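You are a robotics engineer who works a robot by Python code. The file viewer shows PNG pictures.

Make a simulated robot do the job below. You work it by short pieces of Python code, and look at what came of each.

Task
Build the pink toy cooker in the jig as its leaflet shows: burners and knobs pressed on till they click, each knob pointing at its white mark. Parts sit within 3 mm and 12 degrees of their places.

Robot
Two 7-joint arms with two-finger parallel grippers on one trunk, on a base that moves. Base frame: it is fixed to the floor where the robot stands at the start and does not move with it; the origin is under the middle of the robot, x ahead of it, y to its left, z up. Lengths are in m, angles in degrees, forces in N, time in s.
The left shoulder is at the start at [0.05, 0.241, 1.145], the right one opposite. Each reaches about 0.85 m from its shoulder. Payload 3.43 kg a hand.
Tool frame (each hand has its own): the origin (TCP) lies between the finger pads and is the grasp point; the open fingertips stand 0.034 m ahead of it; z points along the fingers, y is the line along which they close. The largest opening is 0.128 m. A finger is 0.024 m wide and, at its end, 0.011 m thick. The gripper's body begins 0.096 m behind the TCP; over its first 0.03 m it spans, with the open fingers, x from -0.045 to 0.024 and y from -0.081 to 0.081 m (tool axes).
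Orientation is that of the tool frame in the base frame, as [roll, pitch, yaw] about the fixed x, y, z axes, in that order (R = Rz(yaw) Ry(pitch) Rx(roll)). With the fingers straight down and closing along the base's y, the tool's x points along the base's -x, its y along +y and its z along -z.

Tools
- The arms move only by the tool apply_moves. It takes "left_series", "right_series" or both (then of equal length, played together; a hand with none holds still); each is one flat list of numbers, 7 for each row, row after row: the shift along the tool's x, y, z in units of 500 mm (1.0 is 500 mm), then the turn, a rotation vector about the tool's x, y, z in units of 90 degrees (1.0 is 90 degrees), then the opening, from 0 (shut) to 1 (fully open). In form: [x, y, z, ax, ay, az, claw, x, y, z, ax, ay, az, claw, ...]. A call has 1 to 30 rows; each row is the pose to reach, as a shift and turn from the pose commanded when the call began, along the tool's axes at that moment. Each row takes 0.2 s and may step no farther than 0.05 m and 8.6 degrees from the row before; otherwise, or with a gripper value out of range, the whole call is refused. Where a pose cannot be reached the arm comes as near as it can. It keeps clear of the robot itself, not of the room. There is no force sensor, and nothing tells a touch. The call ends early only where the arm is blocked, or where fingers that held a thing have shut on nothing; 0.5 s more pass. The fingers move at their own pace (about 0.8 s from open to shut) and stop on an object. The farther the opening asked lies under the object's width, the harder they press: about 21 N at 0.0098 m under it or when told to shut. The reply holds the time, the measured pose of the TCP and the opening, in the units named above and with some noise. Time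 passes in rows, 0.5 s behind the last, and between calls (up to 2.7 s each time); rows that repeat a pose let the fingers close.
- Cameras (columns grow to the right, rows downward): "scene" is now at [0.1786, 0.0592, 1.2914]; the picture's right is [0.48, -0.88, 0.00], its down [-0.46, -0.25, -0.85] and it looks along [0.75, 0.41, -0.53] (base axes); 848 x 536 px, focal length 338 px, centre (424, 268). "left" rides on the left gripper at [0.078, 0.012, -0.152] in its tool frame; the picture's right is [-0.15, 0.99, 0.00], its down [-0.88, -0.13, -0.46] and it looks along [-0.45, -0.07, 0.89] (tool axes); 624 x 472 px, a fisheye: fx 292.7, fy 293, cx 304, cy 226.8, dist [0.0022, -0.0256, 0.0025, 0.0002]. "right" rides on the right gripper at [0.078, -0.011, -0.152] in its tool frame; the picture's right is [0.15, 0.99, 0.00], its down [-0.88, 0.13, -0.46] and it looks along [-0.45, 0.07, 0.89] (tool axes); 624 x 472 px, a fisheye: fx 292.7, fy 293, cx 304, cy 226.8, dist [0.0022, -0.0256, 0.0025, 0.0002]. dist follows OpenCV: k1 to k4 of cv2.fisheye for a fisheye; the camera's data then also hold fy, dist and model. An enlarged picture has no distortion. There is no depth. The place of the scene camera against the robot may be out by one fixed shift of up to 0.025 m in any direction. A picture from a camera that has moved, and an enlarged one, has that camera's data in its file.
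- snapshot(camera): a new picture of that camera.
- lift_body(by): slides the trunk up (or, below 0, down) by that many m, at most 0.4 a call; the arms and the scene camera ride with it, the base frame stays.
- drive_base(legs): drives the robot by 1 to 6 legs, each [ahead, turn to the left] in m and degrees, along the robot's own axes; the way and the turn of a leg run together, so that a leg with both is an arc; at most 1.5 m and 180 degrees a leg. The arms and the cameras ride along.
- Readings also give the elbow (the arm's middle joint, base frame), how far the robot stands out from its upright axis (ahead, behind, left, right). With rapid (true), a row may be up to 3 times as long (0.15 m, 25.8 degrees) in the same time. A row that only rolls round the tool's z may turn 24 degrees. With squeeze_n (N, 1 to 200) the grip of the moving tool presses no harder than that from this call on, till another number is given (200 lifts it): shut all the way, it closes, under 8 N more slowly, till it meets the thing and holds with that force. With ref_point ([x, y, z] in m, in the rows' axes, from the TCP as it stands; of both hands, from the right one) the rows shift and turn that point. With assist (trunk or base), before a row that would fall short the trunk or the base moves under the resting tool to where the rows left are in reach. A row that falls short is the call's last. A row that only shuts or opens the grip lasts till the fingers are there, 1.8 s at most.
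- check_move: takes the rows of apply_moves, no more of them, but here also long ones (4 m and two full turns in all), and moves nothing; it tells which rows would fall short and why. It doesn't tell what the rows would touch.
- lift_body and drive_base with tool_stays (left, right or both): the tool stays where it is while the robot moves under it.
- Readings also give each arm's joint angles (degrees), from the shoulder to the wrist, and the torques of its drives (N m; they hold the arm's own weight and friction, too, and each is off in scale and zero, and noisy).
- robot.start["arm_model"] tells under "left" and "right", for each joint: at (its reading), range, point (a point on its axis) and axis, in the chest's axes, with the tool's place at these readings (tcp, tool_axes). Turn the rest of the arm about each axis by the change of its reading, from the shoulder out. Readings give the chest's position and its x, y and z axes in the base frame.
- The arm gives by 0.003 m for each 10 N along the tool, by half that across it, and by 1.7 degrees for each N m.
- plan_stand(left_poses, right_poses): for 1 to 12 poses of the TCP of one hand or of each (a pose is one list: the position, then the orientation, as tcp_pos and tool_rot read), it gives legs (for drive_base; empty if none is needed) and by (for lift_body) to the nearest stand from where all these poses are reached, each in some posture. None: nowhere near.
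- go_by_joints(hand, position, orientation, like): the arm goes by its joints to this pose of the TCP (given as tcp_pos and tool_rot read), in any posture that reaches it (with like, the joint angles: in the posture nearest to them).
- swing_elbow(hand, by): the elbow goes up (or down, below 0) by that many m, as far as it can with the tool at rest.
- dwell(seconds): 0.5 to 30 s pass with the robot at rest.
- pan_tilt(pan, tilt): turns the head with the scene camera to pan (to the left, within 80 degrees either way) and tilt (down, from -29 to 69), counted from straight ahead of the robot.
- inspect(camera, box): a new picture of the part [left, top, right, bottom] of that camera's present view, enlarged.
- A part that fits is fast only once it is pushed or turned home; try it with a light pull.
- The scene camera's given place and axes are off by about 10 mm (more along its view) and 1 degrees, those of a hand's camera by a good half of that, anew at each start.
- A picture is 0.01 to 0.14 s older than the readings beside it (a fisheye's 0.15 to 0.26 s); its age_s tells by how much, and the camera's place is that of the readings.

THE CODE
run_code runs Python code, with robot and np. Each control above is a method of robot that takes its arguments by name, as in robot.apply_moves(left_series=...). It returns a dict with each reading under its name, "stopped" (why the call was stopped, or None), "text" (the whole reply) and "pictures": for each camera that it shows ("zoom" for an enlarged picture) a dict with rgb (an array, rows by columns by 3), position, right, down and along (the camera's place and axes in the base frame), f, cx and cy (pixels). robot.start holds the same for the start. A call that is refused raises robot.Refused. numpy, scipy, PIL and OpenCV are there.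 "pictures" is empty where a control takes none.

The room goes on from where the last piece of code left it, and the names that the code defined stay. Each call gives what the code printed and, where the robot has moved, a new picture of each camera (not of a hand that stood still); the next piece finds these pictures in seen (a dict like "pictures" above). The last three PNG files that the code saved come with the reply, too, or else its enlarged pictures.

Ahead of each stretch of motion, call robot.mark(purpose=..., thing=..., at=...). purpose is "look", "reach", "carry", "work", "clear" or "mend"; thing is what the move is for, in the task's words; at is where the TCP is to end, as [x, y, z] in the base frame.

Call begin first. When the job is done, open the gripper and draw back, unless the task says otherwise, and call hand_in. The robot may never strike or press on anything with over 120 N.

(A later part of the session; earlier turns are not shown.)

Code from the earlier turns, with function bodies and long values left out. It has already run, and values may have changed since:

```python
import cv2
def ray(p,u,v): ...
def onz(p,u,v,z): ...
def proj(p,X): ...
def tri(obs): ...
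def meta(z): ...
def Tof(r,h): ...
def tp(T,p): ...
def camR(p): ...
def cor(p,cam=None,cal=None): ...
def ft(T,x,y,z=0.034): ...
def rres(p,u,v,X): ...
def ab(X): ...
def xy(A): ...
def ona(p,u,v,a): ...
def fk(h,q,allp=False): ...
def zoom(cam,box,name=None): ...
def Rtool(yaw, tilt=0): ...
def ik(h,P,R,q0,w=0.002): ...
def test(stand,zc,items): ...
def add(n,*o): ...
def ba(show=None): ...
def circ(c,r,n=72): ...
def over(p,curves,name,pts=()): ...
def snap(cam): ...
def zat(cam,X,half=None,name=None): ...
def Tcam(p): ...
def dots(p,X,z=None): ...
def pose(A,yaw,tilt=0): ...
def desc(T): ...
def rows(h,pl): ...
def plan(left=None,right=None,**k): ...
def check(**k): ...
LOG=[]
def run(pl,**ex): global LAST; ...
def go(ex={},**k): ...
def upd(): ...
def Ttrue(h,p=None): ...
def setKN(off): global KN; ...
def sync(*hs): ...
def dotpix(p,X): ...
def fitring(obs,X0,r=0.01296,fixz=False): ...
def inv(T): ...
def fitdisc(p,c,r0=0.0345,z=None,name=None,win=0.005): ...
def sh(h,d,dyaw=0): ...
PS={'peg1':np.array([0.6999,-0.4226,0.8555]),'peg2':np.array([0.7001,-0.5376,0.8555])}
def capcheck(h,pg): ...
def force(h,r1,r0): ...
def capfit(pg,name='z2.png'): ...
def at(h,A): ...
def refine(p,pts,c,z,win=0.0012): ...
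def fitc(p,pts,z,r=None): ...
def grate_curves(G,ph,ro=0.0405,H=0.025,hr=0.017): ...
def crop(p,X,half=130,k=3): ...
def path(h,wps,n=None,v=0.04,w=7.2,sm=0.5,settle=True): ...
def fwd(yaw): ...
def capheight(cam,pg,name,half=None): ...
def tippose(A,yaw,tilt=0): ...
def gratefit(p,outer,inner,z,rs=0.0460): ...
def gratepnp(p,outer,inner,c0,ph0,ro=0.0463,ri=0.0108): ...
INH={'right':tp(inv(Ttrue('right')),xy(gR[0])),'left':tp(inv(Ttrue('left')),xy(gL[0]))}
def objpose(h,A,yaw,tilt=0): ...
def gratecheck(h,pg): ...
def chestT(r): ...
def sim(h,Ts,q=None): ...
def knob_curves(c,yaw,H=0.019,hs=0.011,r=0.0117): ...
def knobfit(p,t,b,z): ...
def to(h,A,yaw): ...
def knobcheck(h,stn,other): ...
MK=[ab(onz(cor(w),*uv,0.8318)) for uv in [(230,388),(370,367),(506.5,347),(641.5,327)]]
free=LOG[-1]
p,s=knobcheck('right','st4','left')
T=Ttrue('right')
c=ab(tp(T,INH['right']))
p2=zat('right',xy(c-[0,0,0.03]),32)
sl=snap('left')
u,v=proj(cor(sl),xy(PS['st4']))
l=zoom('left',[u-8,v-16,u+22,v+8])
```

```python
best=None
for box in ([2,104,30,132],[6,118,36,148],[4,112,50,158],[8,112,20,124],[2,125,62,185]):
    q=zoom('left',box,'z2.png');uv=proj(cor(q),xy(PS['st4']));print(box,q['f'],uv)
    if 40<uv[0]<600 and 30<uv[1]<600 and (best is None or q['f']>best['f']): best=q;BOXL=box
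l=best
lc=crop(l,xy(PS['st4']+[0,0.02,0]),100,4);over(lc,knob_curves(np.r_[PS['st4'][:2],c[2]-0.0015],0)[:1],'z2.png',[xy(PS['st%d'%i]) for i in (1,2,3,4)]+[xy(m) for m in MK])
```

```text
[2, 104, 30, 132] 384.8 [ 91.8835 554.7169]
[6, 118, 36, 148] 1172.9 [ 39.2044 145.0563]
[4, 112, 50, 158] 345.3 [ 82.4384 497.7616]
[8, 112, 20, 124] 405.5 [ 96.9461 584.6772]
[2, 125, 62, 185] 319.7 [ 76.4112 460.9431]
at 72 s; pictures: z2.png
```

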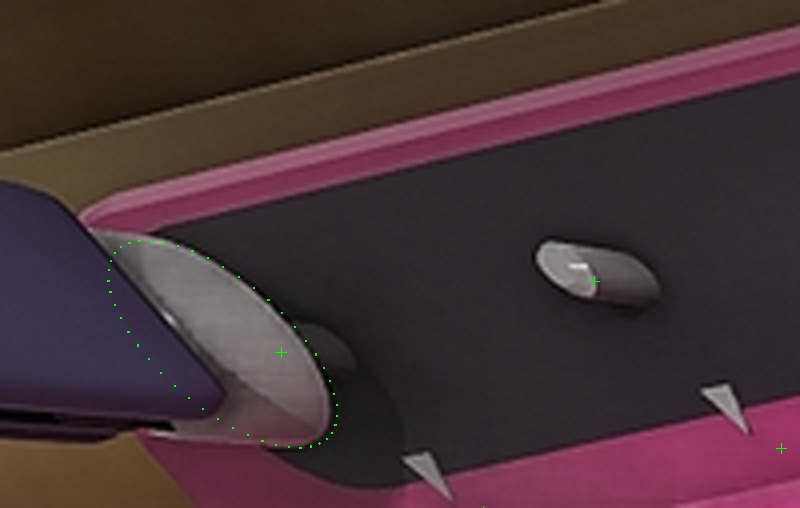

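```python
robot.mark(purpose='work',thing='white knob',at=xy([0.6215,-0.551,0.881]).tolist())
r=run({'right':[(sh('right',[-0.0005,0.0018,-z]),0) for z in (0.0005,0.003,0.007,0.011,0.014)]});upd()
print(force('right',LOG[-1],free))
p,s=knobcheck('right','st4','left')
l=zoom('left',[6,118,36,148],'z3.png')
```

```text
right t 73.1 cmd [ 0.623  -0.5515  0.874 ] [180.  -0.   0.] is [ 0.6226 -0.5499  0.888 ] [179.9  -0.1   0.2] w 0.005 elbow [ 0.429 -0.739  1.256] q [104.3, 43.4, -123.8, 118.5, -92.2, 64.2, 48.7] tq [4.69, 0.1, 0.36, -0.67, -0.37, -0.99, -0.19] chest [ 0.3489 -0.2202  1.2081]
[  3.6   2.1 -27.3]
true [ 0.622  -0.5505  0.8883] [-180.    -0.1    0.2] knob top [ 0.6229 -0.5506  0.8613]
at 73 s; pictures: scene, z1.png, z2.png, z3.png
```

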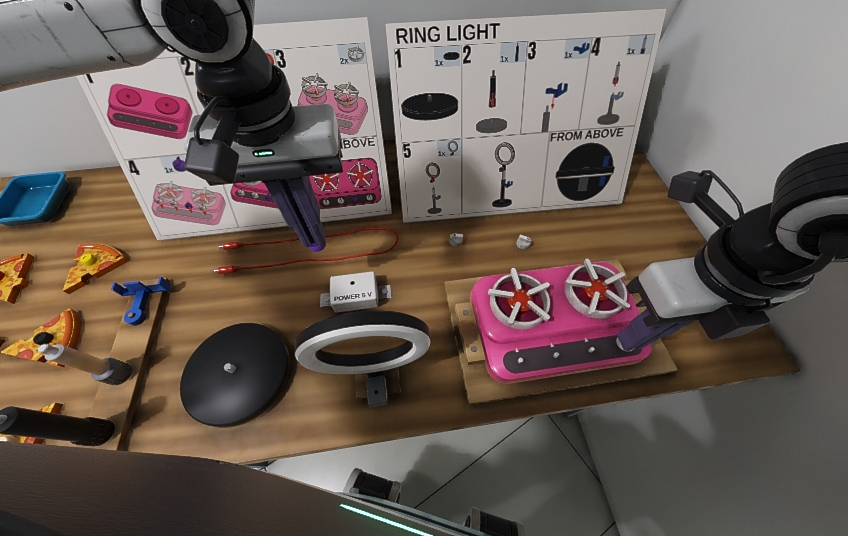

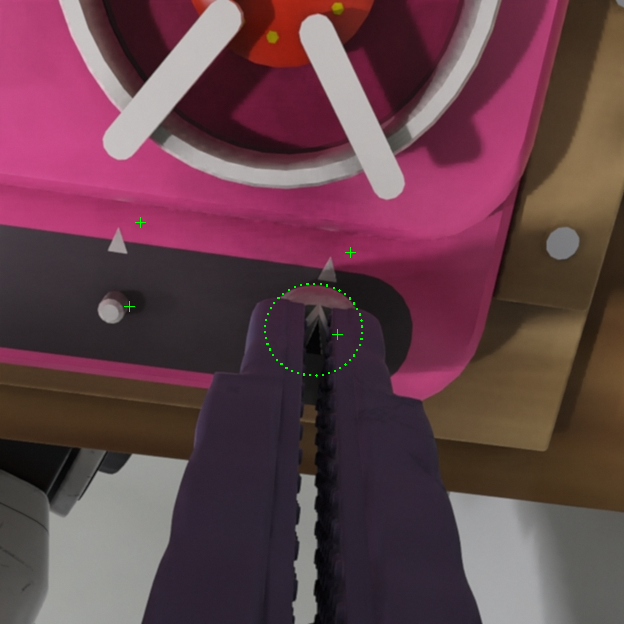

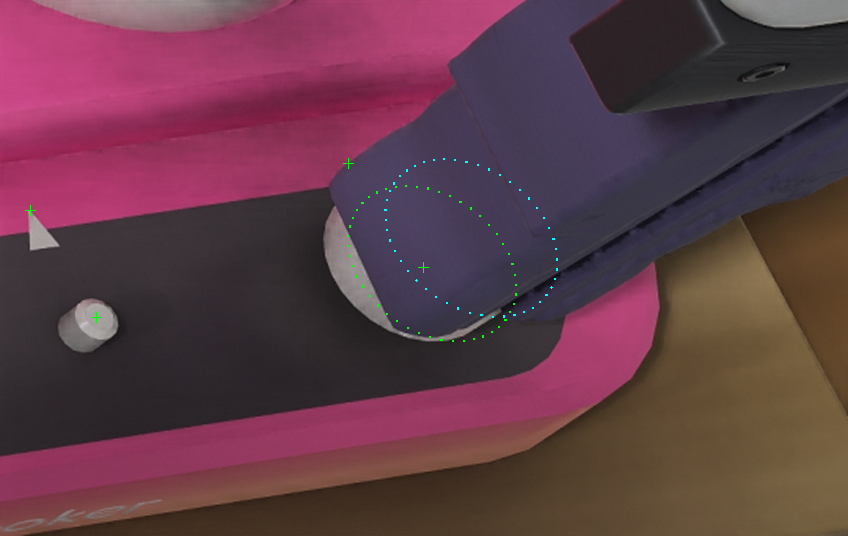

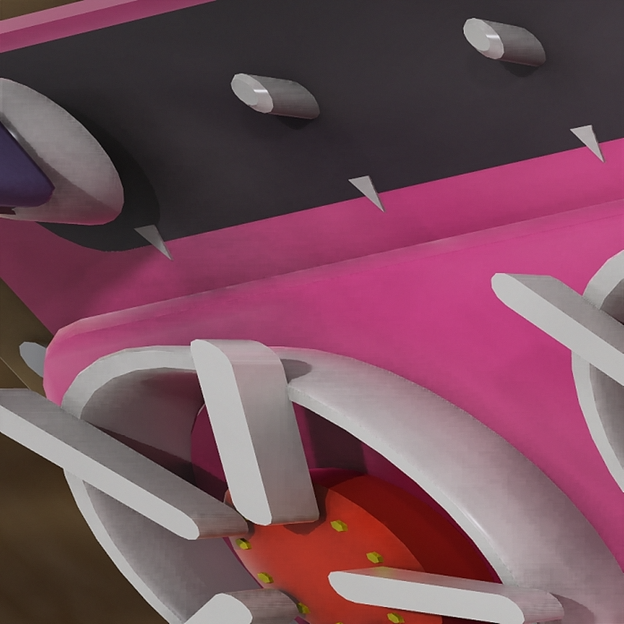

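```python
def blobs(p,Xs,rad=45):
    im=p['rgb'].astype(int);m=((im.min(2)>0.72*im.max(2))&(im.min(2)>115)).astype(np.uint8)
    n,lab,stt,cen=cv2.connectedComponentsWithStats(m);return [(cen[i].round(1),stt[i,4]) for i in range(1,n) if 40<stt[i,4]<3000]
T=Ttrue('right');c=ab(tp(T,INH['right']))
for z in (0.8333,0.8355):
    m3,m4=ab(onz(cor(p),118.5,227,z)),ab(onz(cor(p),330.5,257,z));s3_=ab(onz(cor(p),110,311.5,z+0.0067))
    print(z,m3,m4,np.linalg.norm(m3-m4),s3_,'need',(m4-MK[3]+PS['st4']-c)[:2],(s3_-PS['st3']+PS['st4']-c)[:2])
for z in (0.8385,0.838):
    x,e=fitc(s,[(327,220),(324,245),(333,278),(352,304),(380,326),(410,338),(440,340.5),(470,334)],z,0.0117);print(z,PS['st4'][:2]-x[:2],e)
```

```text
0.8333 [ 0.6388 -0.5016  0.8333] [ 0.6389 -0.5525  0.8333] 0.050836175743158386 [ 0.62   -0.5017  0.84  ] need [-0.0029 -0.0013] [-0.0029 -0.0014]
0.8355 [ 0.6394 -0.502   0.8355] [ 0.6395 -0.5523  0.8355] 0.05028891314484824 [ 0.6208 -0.5021  0.8422] need [-0.0022 -0.0011] [-0.002  -0.0019]
0.8385 [-0.001  -0.0021] [ 0.2  0.   0.1 -0.  -0.1 -0.1 -0.1  0.4]
0.838 [-0.0011 -0.0017] [ 0.2  0.   0.1 -0.  -0.1 -0.1 -0.1  0.4]
at 73 s; pictures: none, as the robot has not moved
```

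```python
robot.mark(purpose='mend',thing='white knob',at=xy([0.6205,-0.552,0.881]).tolist())
dd=np.array([-0.0016,-0.0015,0])
r=run({'right':[(sh('right',dd*f+[0,0,z]),0) for f,z in ((0,0.007),(0.2,0.0135),(1,0.0145),(1,0.013),(1,0.0105),(1,0.008))]});upd()
print(force('right',LOG[-1],free))
p,s=knobcheck('right','st4','left')
l=zoom('left',[6,118,36,148],'z3.png')
```

```text
right t 74.6 cmd [ 0.6214 -0.553   0.882 ] [180.  -0.   0.] is [ 0.6209 -0.554   0.886 ] [-179.9   -0.2   -0.1] w 0.0044 elbow [ 0.426 -0.74   1.253] q [104.0, 44.1, -123.9, 118.9, -92.7, 64.1, 48.6] tq [13.97, 0.57, 4.33, 0.61, 0.58, 0.29, -0.19] chest [ 0.3508 -0.2227  1.2064]
[-3.4  0.4 -0.5]
true [ 0.6209 -0.5521  0.8857] [-179.9   -0.    -0.1] knob top [ 0.6218 -0.5521  0.8587]
at 75 s; pictures: scene, right, z1.png, z2.png, z3.png
```

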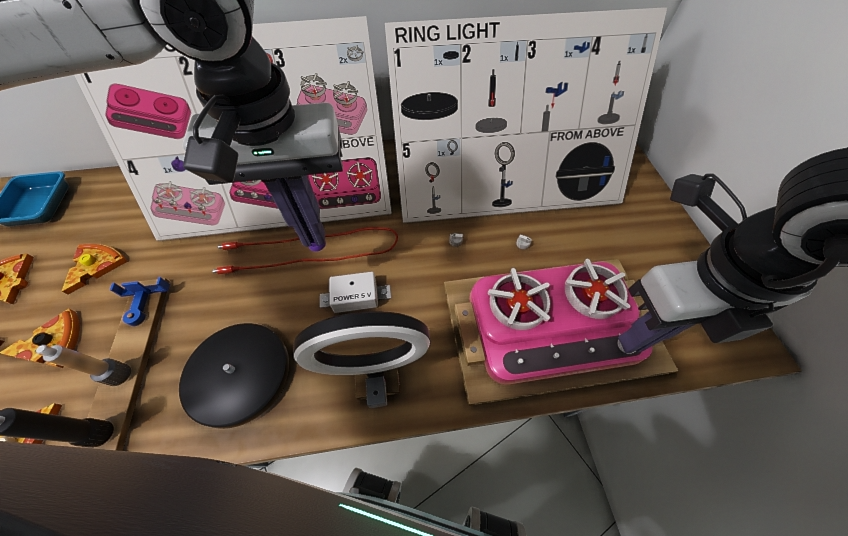

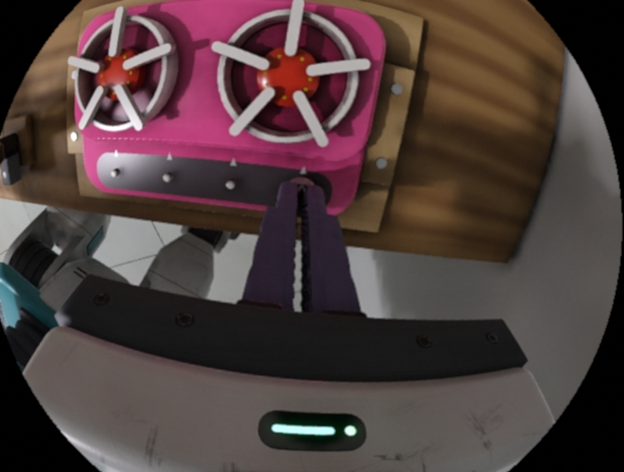

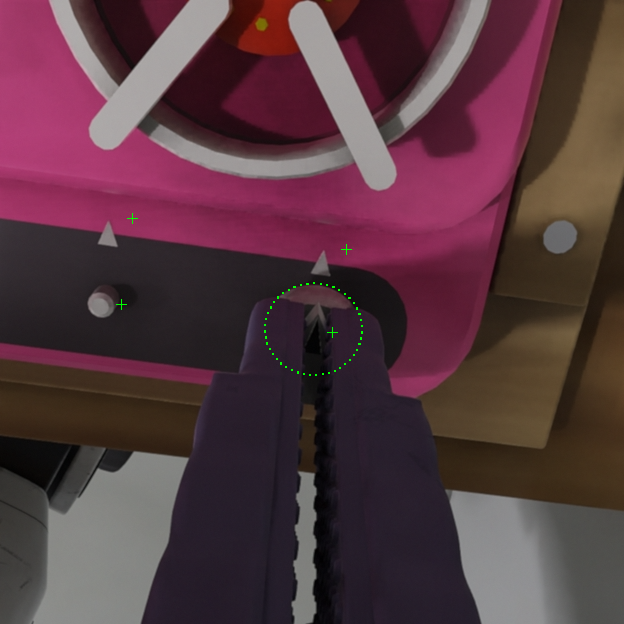

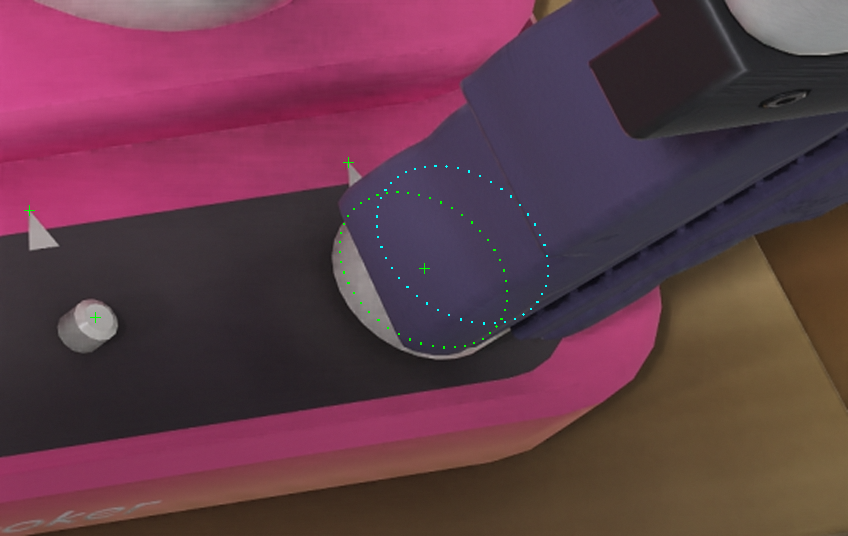

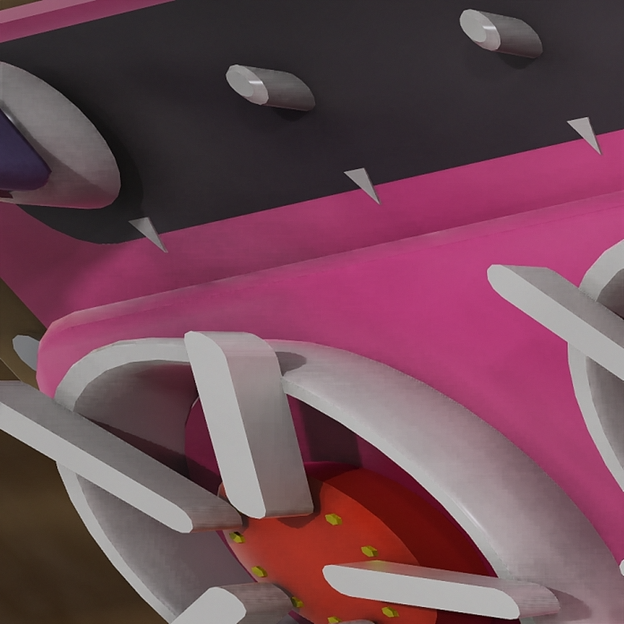

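```python
robot.mark(purpose='work',thing='white knob',at=xy([0.621,-0.552,0.881]).tolist())
r=run({'right':[(sh('right',[0.0005,0,-z]),0) for z in (0.004,0.008,0.011,0.012)]});upd()
print(force('right',LOG[-1],free))
p,s=knobcheck('right','st4','left')
l=zoom('left',[6,118,36,148],'z3.png')
```

```text
right t 75.6 cmd [ 0.6219 -0.553   0.87  ] [180.  -0.   0.] is [ 0.6208 -0.5536  0.883 ] [-179.9   -0.2    0.3] w 0.0044 elbow [ 0.428 -0.743  1.25 ] q [103.3, 43.8, -123.9, 118.4, -93.3, 63.9, 48.7] tq [4.93, -0.19, 0.96, 0.01, 0.03, -1.09, -0.15] chest [ 0.3486 -0.2207  1.2069]
[  2.4   3.7 -24.9]
true [ 0.6215 -0.5526  0.8821] [-179.9   -0.2    0.2] knob top [ 0.6225 -0.5527  0.8551]
at 76 s; pictures: scene, right, z1.png, z2.png, z3.png
```

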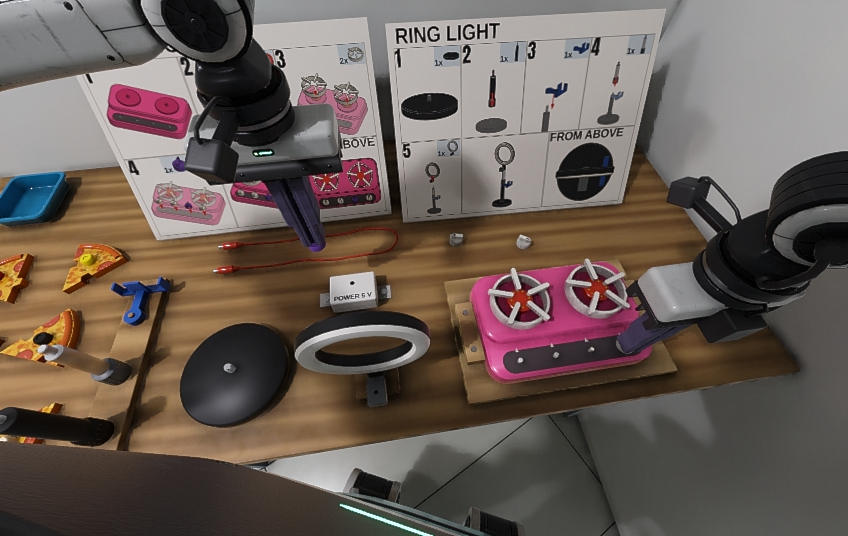

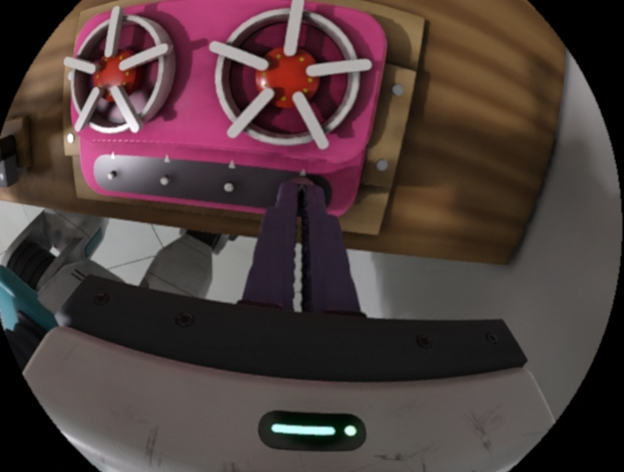

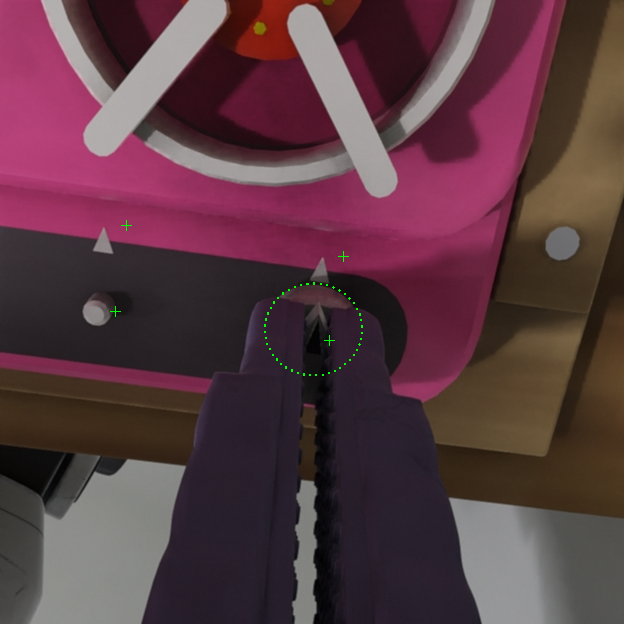

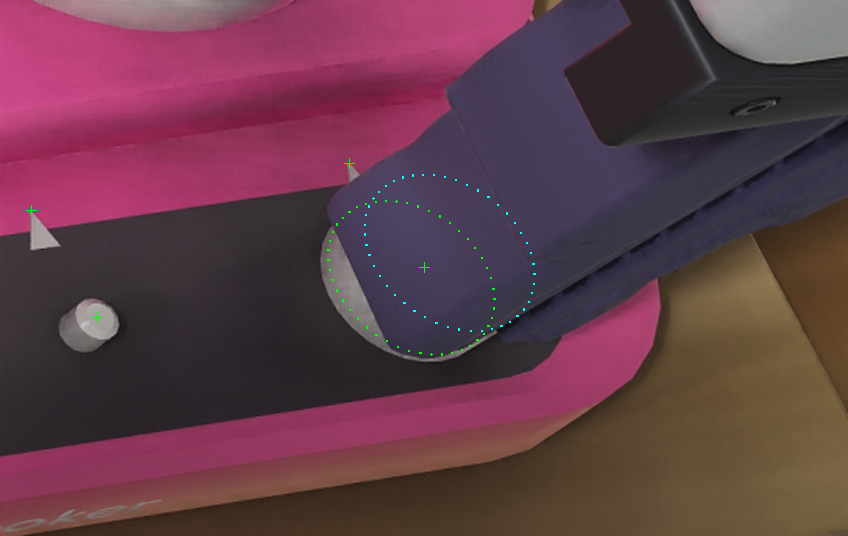

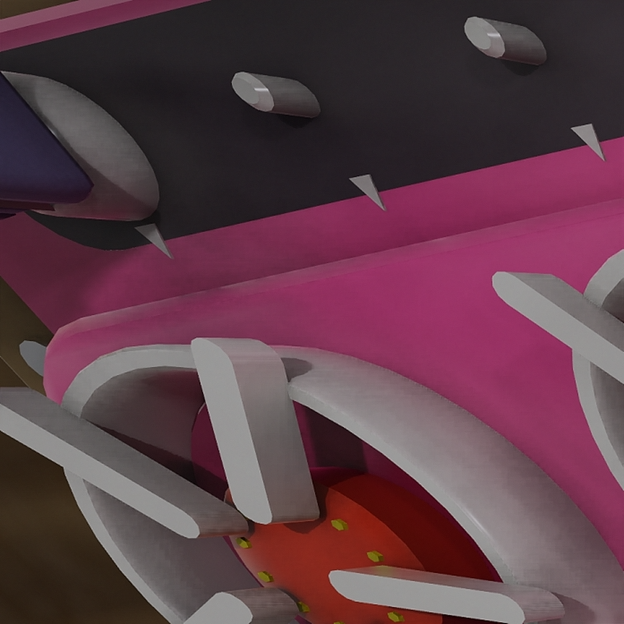

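```python
def pulltest(h,ref,target=2.3,lat=(0,0)):
    z0=Ttrue(h)[2,3];F=force(h,LOG[-1],ref);up=float(np.clip((-4-F[2])/2400,0,0.011))
    run({h:[(sh(h,[lat[0]*f,lat[1]*f,up*f]),0) for f in (0.45,0.85,1)]});upd()
    F=force(h,LOG[-1],ref);print(F,'dz',round((Ttrue(h)[2,3]-z0)*1000,2))
    dz=float(np.clip((target-F[2])/2550,0,0.004))
    run({h:[(sh(h,[0,0,z]),0) for z in (dz*0.7,dz)]});upd()
    print('pull',force(h,LOG[-1],ref),'dz',round((Ttrue(h)[2,3]-z0)*1000,2))
pulltest('right',free)
l=zoom('left',[6,118,36,148],'z3.png');s=zat('scene',xy(PS['st4']),45,'z2.png')
```

```text
right t 76.4 cmd [ 0.6219 -0.553   0.8787] [180.  -0.   0.] is [ 0.621  -0.5538  0.883 ] [-179.9   -0.1   -0. ] w 0.0044 elbow [ 0.429 -0.742  1.249] q [103.5, 44.0, -123.8, 118.7, -93.1, 64.0, 48.6] tq [14.27, 0.96, 4.4, 1.1, 0.73, 0.34, -0.19] chest [ 0.3515 -0.2218  1.2064]
[-4.2  0.7  0.8] dz -0.79
right t 76.9 cmd [ 0.6219 -0.553   0.8793] [180.  -0.   0.] is [ 0.6209 -0.5538  0.883 ] [-179.9   -0.1   -0. ] w 0.0044 elbow [ 0.429 -0.742  1.249] q [103.4, 44.1, -123.8, 118.7, -93.2, 64.0, 48.6] tq [13.36, 0.79, 4.31, 0.91, 0.71, 0.36, -0.2] chest [ 0.3514 -0.2218  1.2066]
pull [-4.   0.7 -0.4] dz -0.7
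at 77 s; pictures: scene, z3.png, z2.png
```

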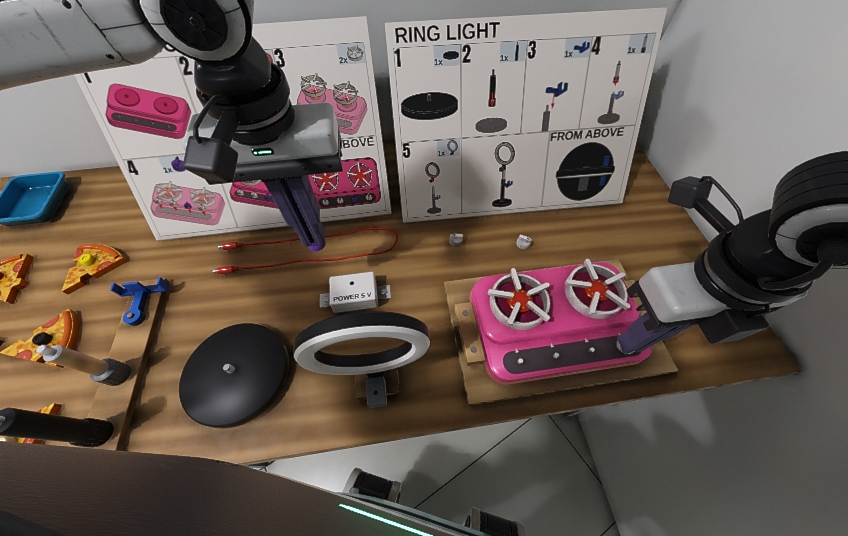

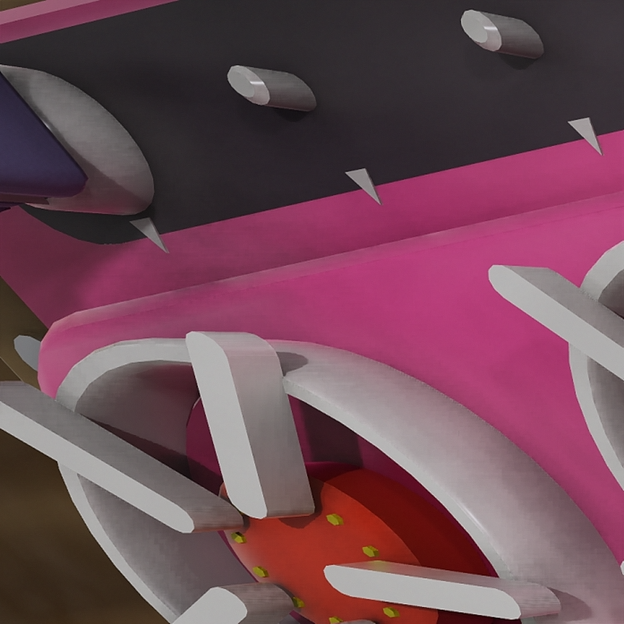

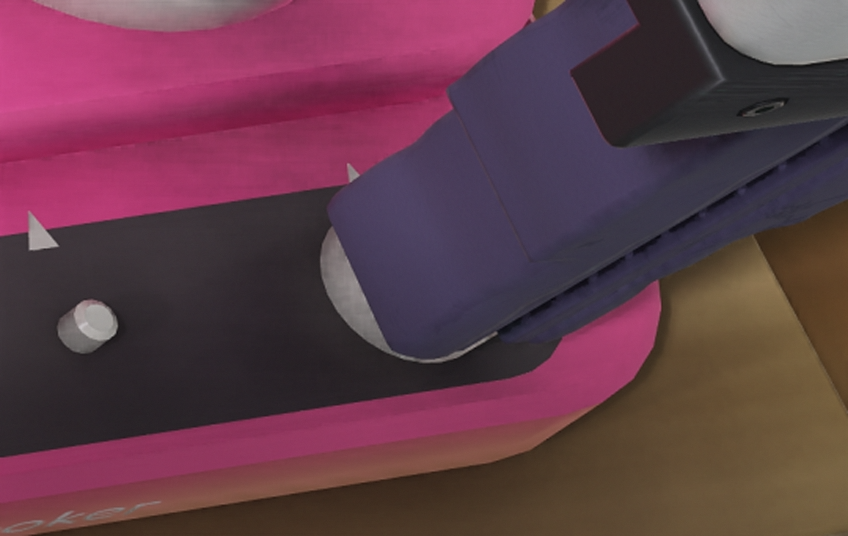

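```python
z0=Ttrue('right')[2,3]
r=run({'right':[(sh('right',[0.0007*f,0,0.0012*f]),0) for f in (0.7,1)]});upd()
print('pull',force('right',LOG[-1],free),'dz',round((Ttrue('right')[2,3]-z0)*1000,2))
l=zoom('left',[6,118,36,148],'z3.png');s=zat('scene',xy(PS['st4']),45,'z2.png')
```

```text
right t 77.4 cmd [ 0.6226 -0.553   0.8805] [180.  -0.   0.] is [ 0.621  -0.5539  0.883 ] [-179.9    0.2   -0. ] w 0.0044 elbow [ 0.429 -0.742  1.249] q [103.4, 44.0, -123.7, 118.4, -92.9, 64.1, 48.4] tq [14.56, 0.33, 5.11, 0.53, 0.26, 0.2, -0.11] chest [ 0.3514 -0.2219  1.2066]
pull [-2.3  0.1  1. ] dz -0.53
at 77 s; pictures: scene, z3.png, z2.png
```

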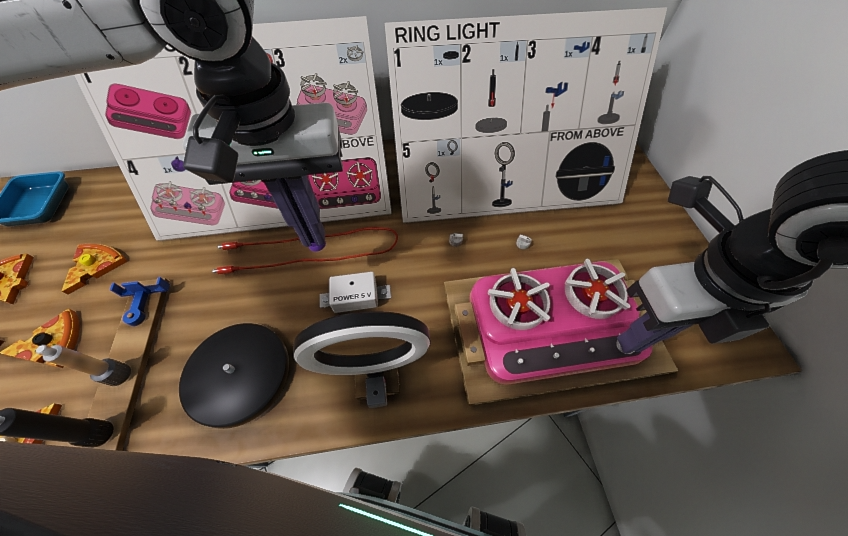

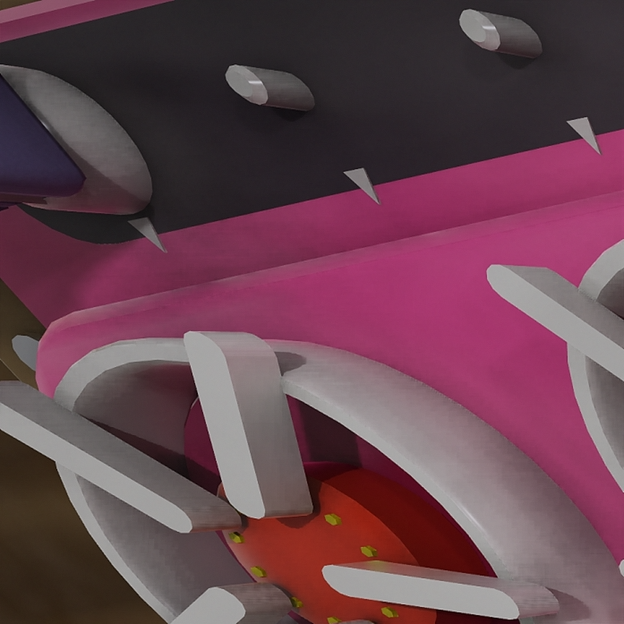

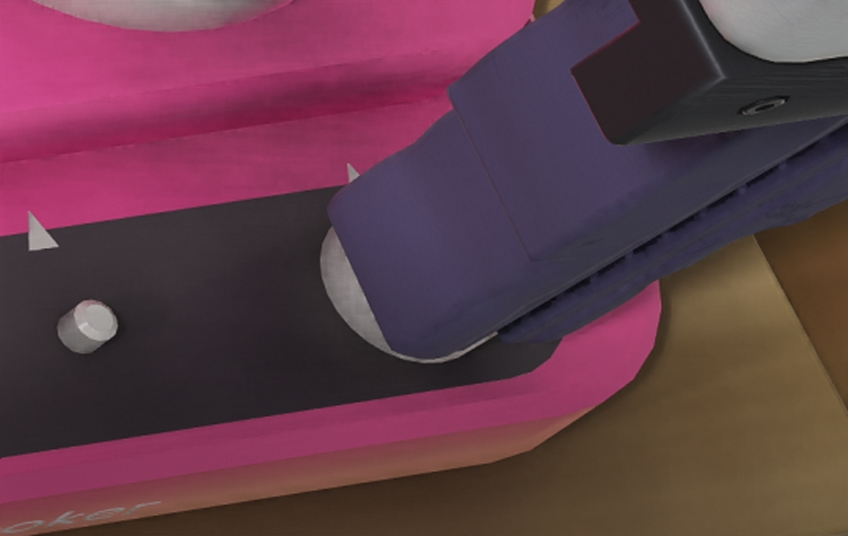

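```python
z0=Ttrue('right')[2,3]
r=run({'right':[(sh('right',[0.0005,0,0.001]),0)]});upd()
print('pull',force('right',LOG[-1],free),'dz',round((Ttrue('right')[2,3]-z0)*1000,2),desc(Ttrue('right')))
l=zoom('left',[6,118,36,148],'z3.png');s=zat('scene',xy(PS['st4']),45,'z2.png')
```

```text
right t 77.7 cmd [ 0.6231 -0.553   0.8815] [180.  -0.   0.] is [ 0.621  -0.5539  0.883 ] [-179.9    0.2   -0. ] w 0.0044 elbow [ 0.429 -0.742  1.249] q [103.4, 44.0, -123.7, 118.4, -92.9, 64.1, 48.4] tq [17.19, 1.04, 5.71, 0.66, 0.44, 0.36, -0.18] chest [ 0.3515 -0.2221  1.2066]
pull [-3.3 -0.3  6.2] dz 0.08 (array([ 0.6219, -0.5522,  0.8809]), array([-180. ,    0.1,   -0.1]))
at 78 s; pictures: scene, z3.png, z2.png
```

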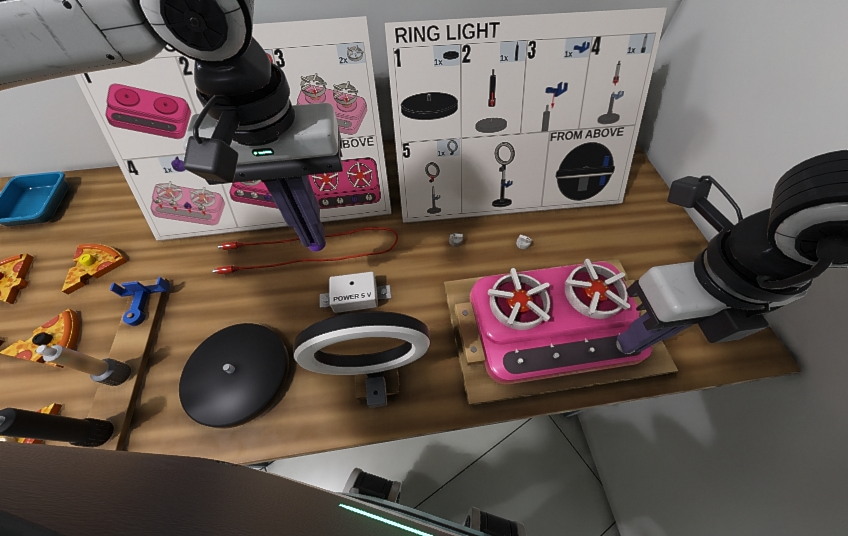

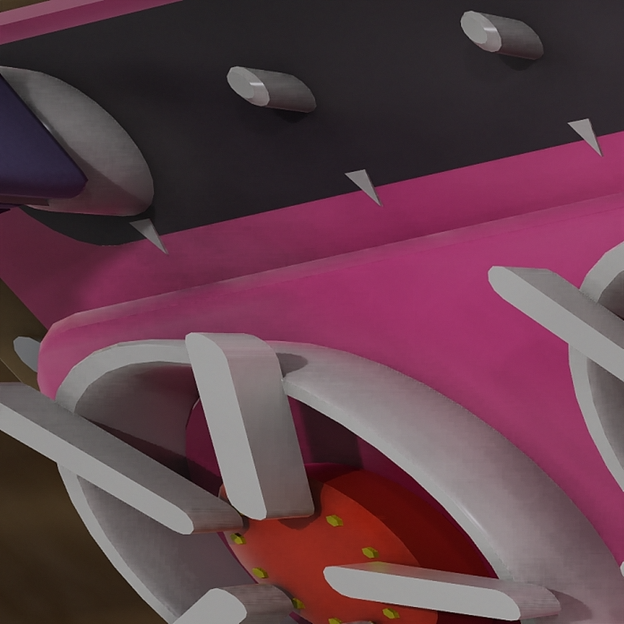

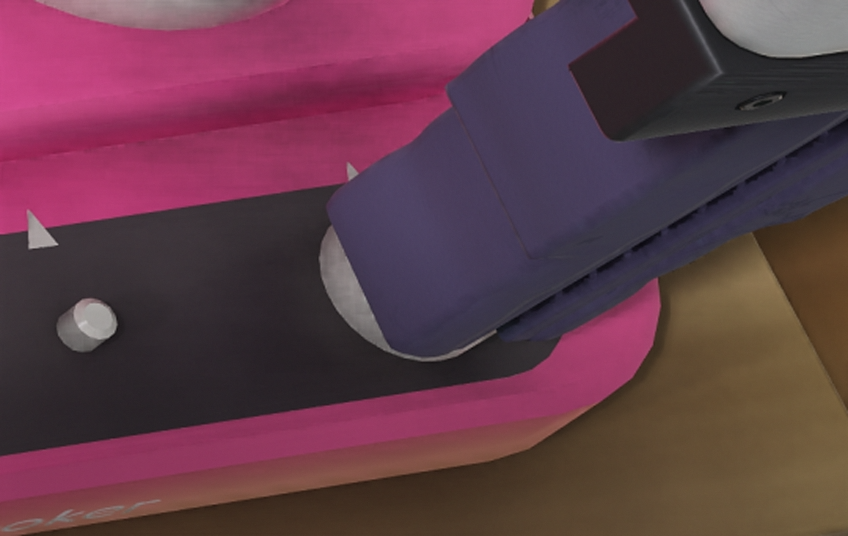

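```python
robot.mark(purpose='clear',thing='white knob',at=xy([0.624,-0.553,0.935]).tolist())
T=sh('right',[0,0,-0.0035]);r=run({'right':[(T,0),(T,0.022)]})
l=zoom('left',[6,118,36,148],'z3.png')
K2=np.array([0.8350,-0.4815]);y2=-123.6
WR=[(pose([0.626,-0.552,0.935],-177),0.022),(pose([0.82,-0.487,0.93],-127),0.024),(pose([*K2,0.863],y2),0.024)]
check(right=WR)
robot.mark(purpose='reach',thing='second white knob',at=xy([*K2,0.8437]).tolist())
r=go(right=WR,sm=0.35);upd()
v2=zat('right',xy([*K2,0.816]),50,'z1.png');s=zat('scene',xy(PS['st4']),45);over(s,knob_curves(np.r_[PS['st4'][:2],0.851],0),'z2.png')
```

```text
right t 78.6 cmd [ 0.6231 -0.553   0.878 ] [180.  -0.   0.] is [ 0.621  -0.5537  0.8829] [-179.9    0.2   -0. ] w 0.0212 elbow [ 0.429 -0.742  1.249] q [103.3, 43.9, -123.7, 118.4, -92.9, 64.1, 48.4] tq [14.09, 0.35, 4.65, -0.04, 0.01, -0.16, -0.15] chest [ 0.351  -0.2217  1.2067]
[12] every row is in reach
right t 81.4 cmd [ 0.835  -0.4815  0.863 ] [-123.6   -0.     0. ] is [ 0.8332 -0.4792  0.8641] [-123.8    0.3   -0.4] w 0.0245 elbow [ 0.577 -0.598  1.193] q [89.0, 6.3, -111.1, 60.5, -79.8, 71.5, -27.4] tq [23.17, 1.65, 5.08, -0.53, -0.05, -0.16, -0.14] chest [ 0.3505 -0.2219  1.2054]
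at 81 s; pictures: scene, right, z3.png, z1.png, z2.png
```

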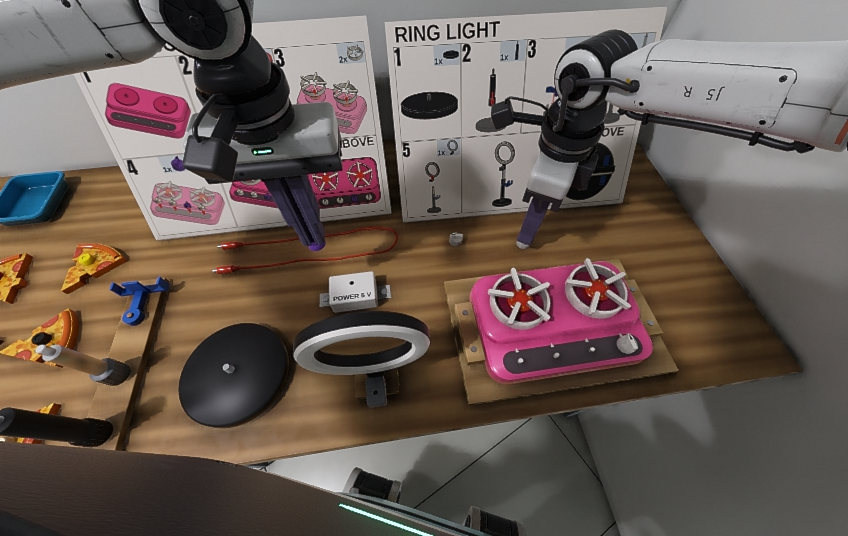

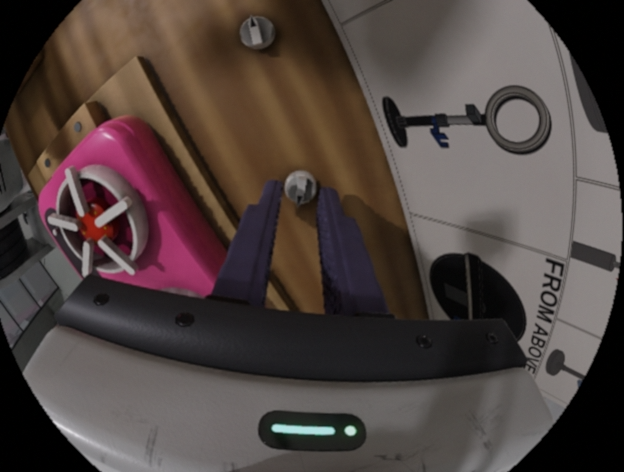

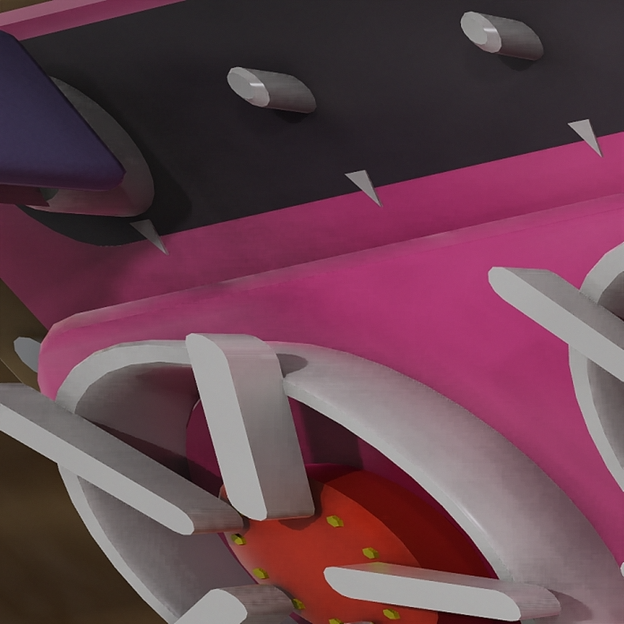

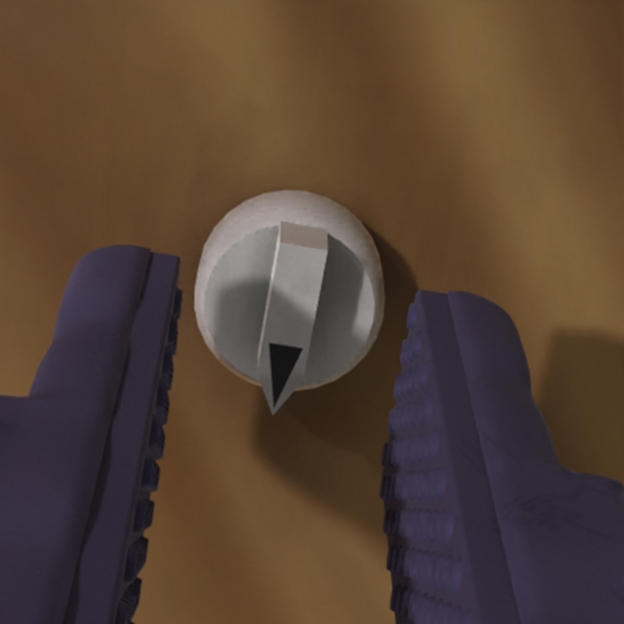

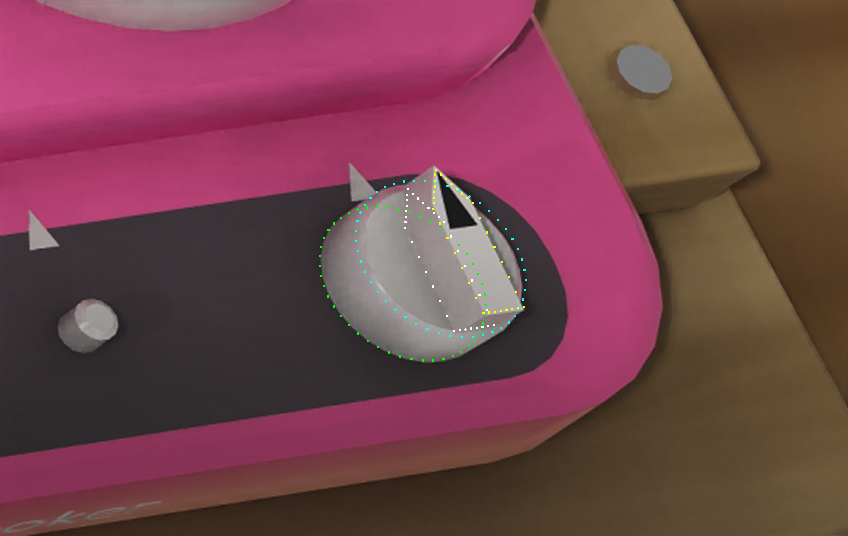

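```python
kR=knobfit(v2,(273,415),(303,245.5),0.8168);print(kR,desc(Ttrue('right')))
w1v=zat('right',xy([0.857,-0.364,0.816]),40,'z3.png')
TRg=to('right',[*kR[0][:2],0.8442],-123.6)
pl=plan(right=[(TRg,0.02)],n=3);pl['right'].append((TRg,0.0))
r=run(pl);upd();print(desc(Ttrue('right')))
INH['right']=tp(inv(Ttrue('right')),xy(kR[0]));print(INH['right']);p=zat('right',xy(kR[0]),40);over(p,knob_curves(kR[0],-123.6),'z1.png')
s=zat('scene',xy(kR[0]),40,'z2.png')
```

```text
(array([ 0.8319, -0.4813,  0.8168]), np.float64(-125.05251650584461), np.float64(0.021619428177350544)) (array([ 0.8327, -0.4814,  0.8634]), array([-123.7,    0.2,   -0.4]))
right t 82.6 cmd [ 0.8342 -0.4815  0.8438] [-123.5   -0.     0. ] is [ 0.8318 -0.4799  0.8462] [-123.7    0.1   -0.4] w 0.0048 elbow [ 0.576 -0.599  1.182] q [87.0, 5.7, -111.7, 59.0, -80.6, 69.9, -27.8] tq [22.64, 0.93, 5.1, -0.84, 0.06, -0.04, -0.15] chest [ 0.3506 -0.2218  1.2054]
(array([ 0.8322, -0.4798,  0.8462]), array([-123.8,    0.1,   -0.3]))
[-0.0013  0.0008  0.0294]
at 83 s; pictures: scene, right, z3.png, z1.png, z2.png
```

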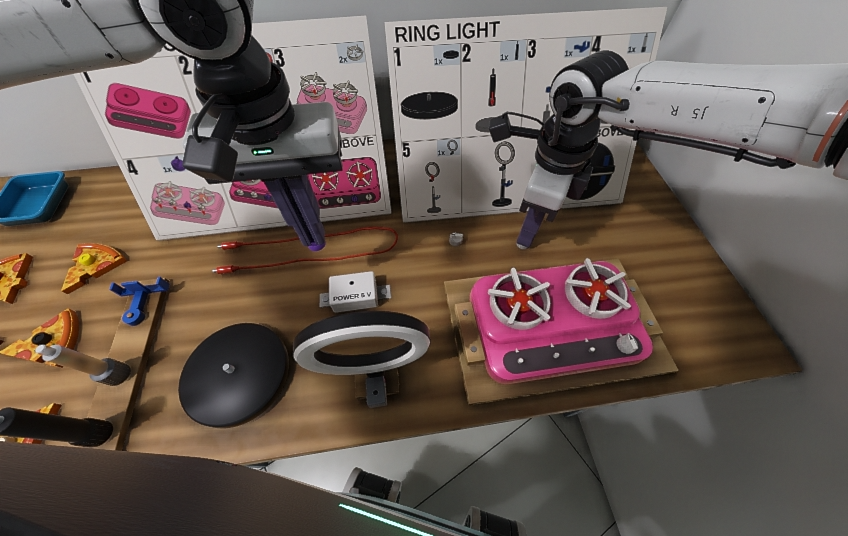

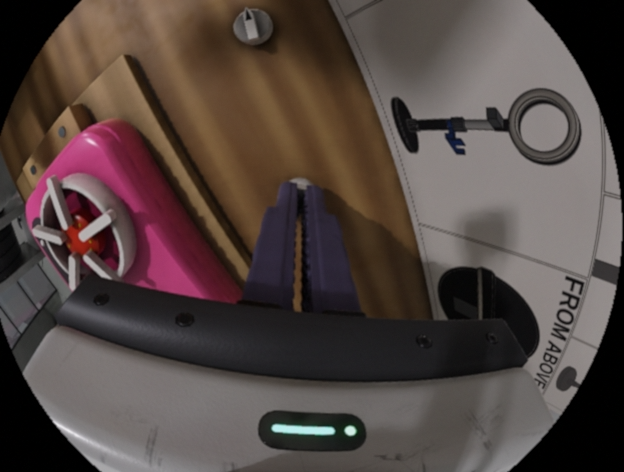

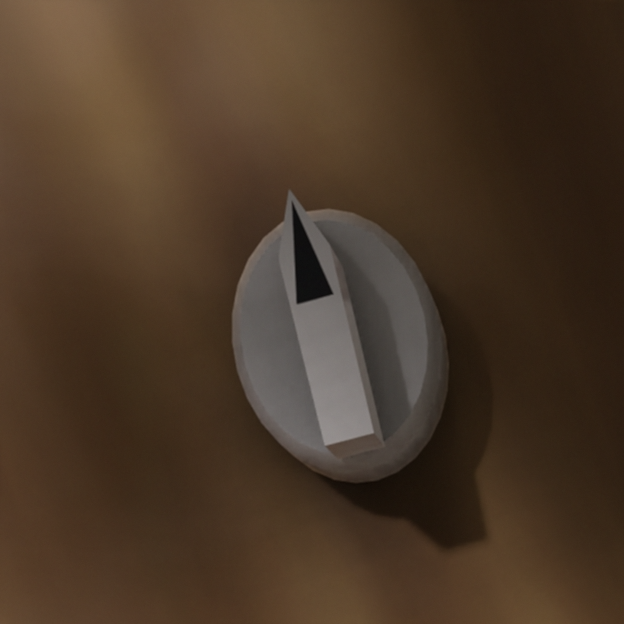

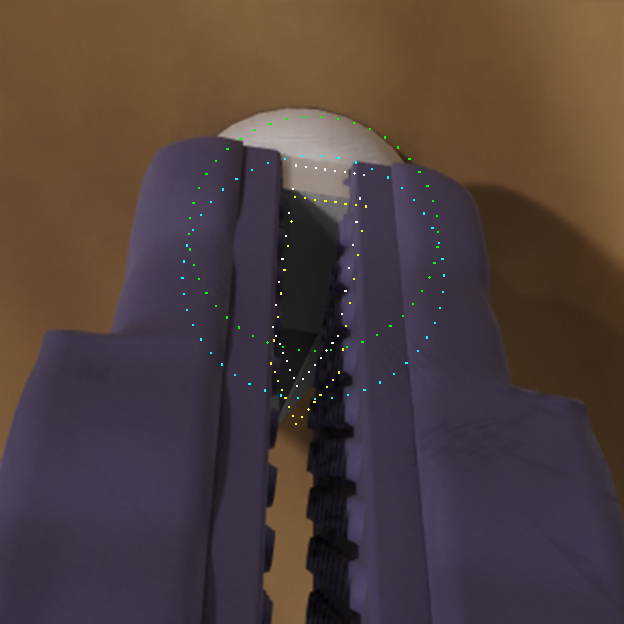

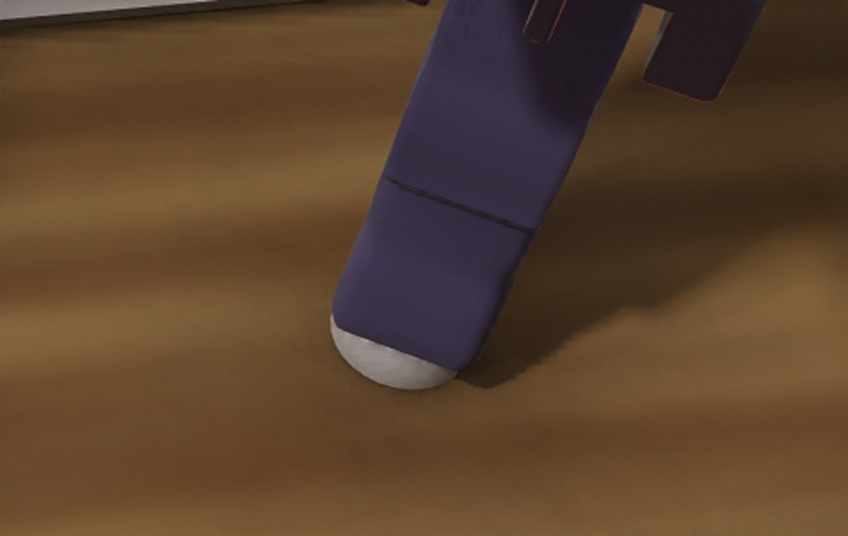

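```python
INH['right']=np.array([-0.0004,-0.0001,0.029])
hov=objpose('right',[0.6245,-0.4545,0.864],0)
WR=[(pose([0.833,-0.481,0.885],-121),0),(pose([0.815,-0.479,0.947],-100),0),(pose([0.635,-0.455,0.945],-12),0),(pose([0.6245,-0.4545,0.915],0),0),(hov,0)]
check(right=WR)
robot.mark(purpose='carry',thing='second white knob',at=xy([*PS['st2'][:2],0.882]).tolist())
pl=plan(right=WR,sm=0.4);pl['right'].append(pl['right'][-1])
r=run(pl);upd();free=LOG[-1]
def knobcheck(h,stn,dz=0.002):
    T=Ttrue(h);c=ab(tp(T,INH[h]));print('true',*desc(T),'knob top',c)
    p=zat(h,xy(c-[0,0,0.02]),95);over(p,knob_curves(c,0)[:1],'z1.png')
    s=zat('scene',xy(PS[stn]),45);over(s,knob_curves(np.r_[PS[stn][:2],c[2]-dz],0)[:1],'z2.png',[xy(PS['st%d'%i]) for i in (1,2,3,4)]+[xy(m) for m in MK])
    return p,s,c
p,s,c=knobcheck('right','st2')
l=zoom('left',[6,118,36,148],'z3.png')
```

```text
[21] every row is in reach
right t 87.3 cmd [ 0.6241 -0.4544  0.893 ] [ 0. -0.  0.] is [ 0.6238 -0.4546  0.8957] [-0.3 -0.6 -0.1] w 0.0048 elbow [ 0.492 -0.703  1.232] q [97.2, 30.9, -112.4, 121.1, -93.8, 71.0, -113.9] tq [15.9, 1.69, 5.37, 0.17, -0.02, -0.08, -0.19] chest [ 0.3496 -0.2224  1.2046]
true [ 0.6238 -0.4549  0.8967] [-0.3 -0.6 -0. ] knob top [ 0.6239 -0.455   0.8677]
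at 87 s; pictures: scene, right, z1.png, z2.png, z3.png
```

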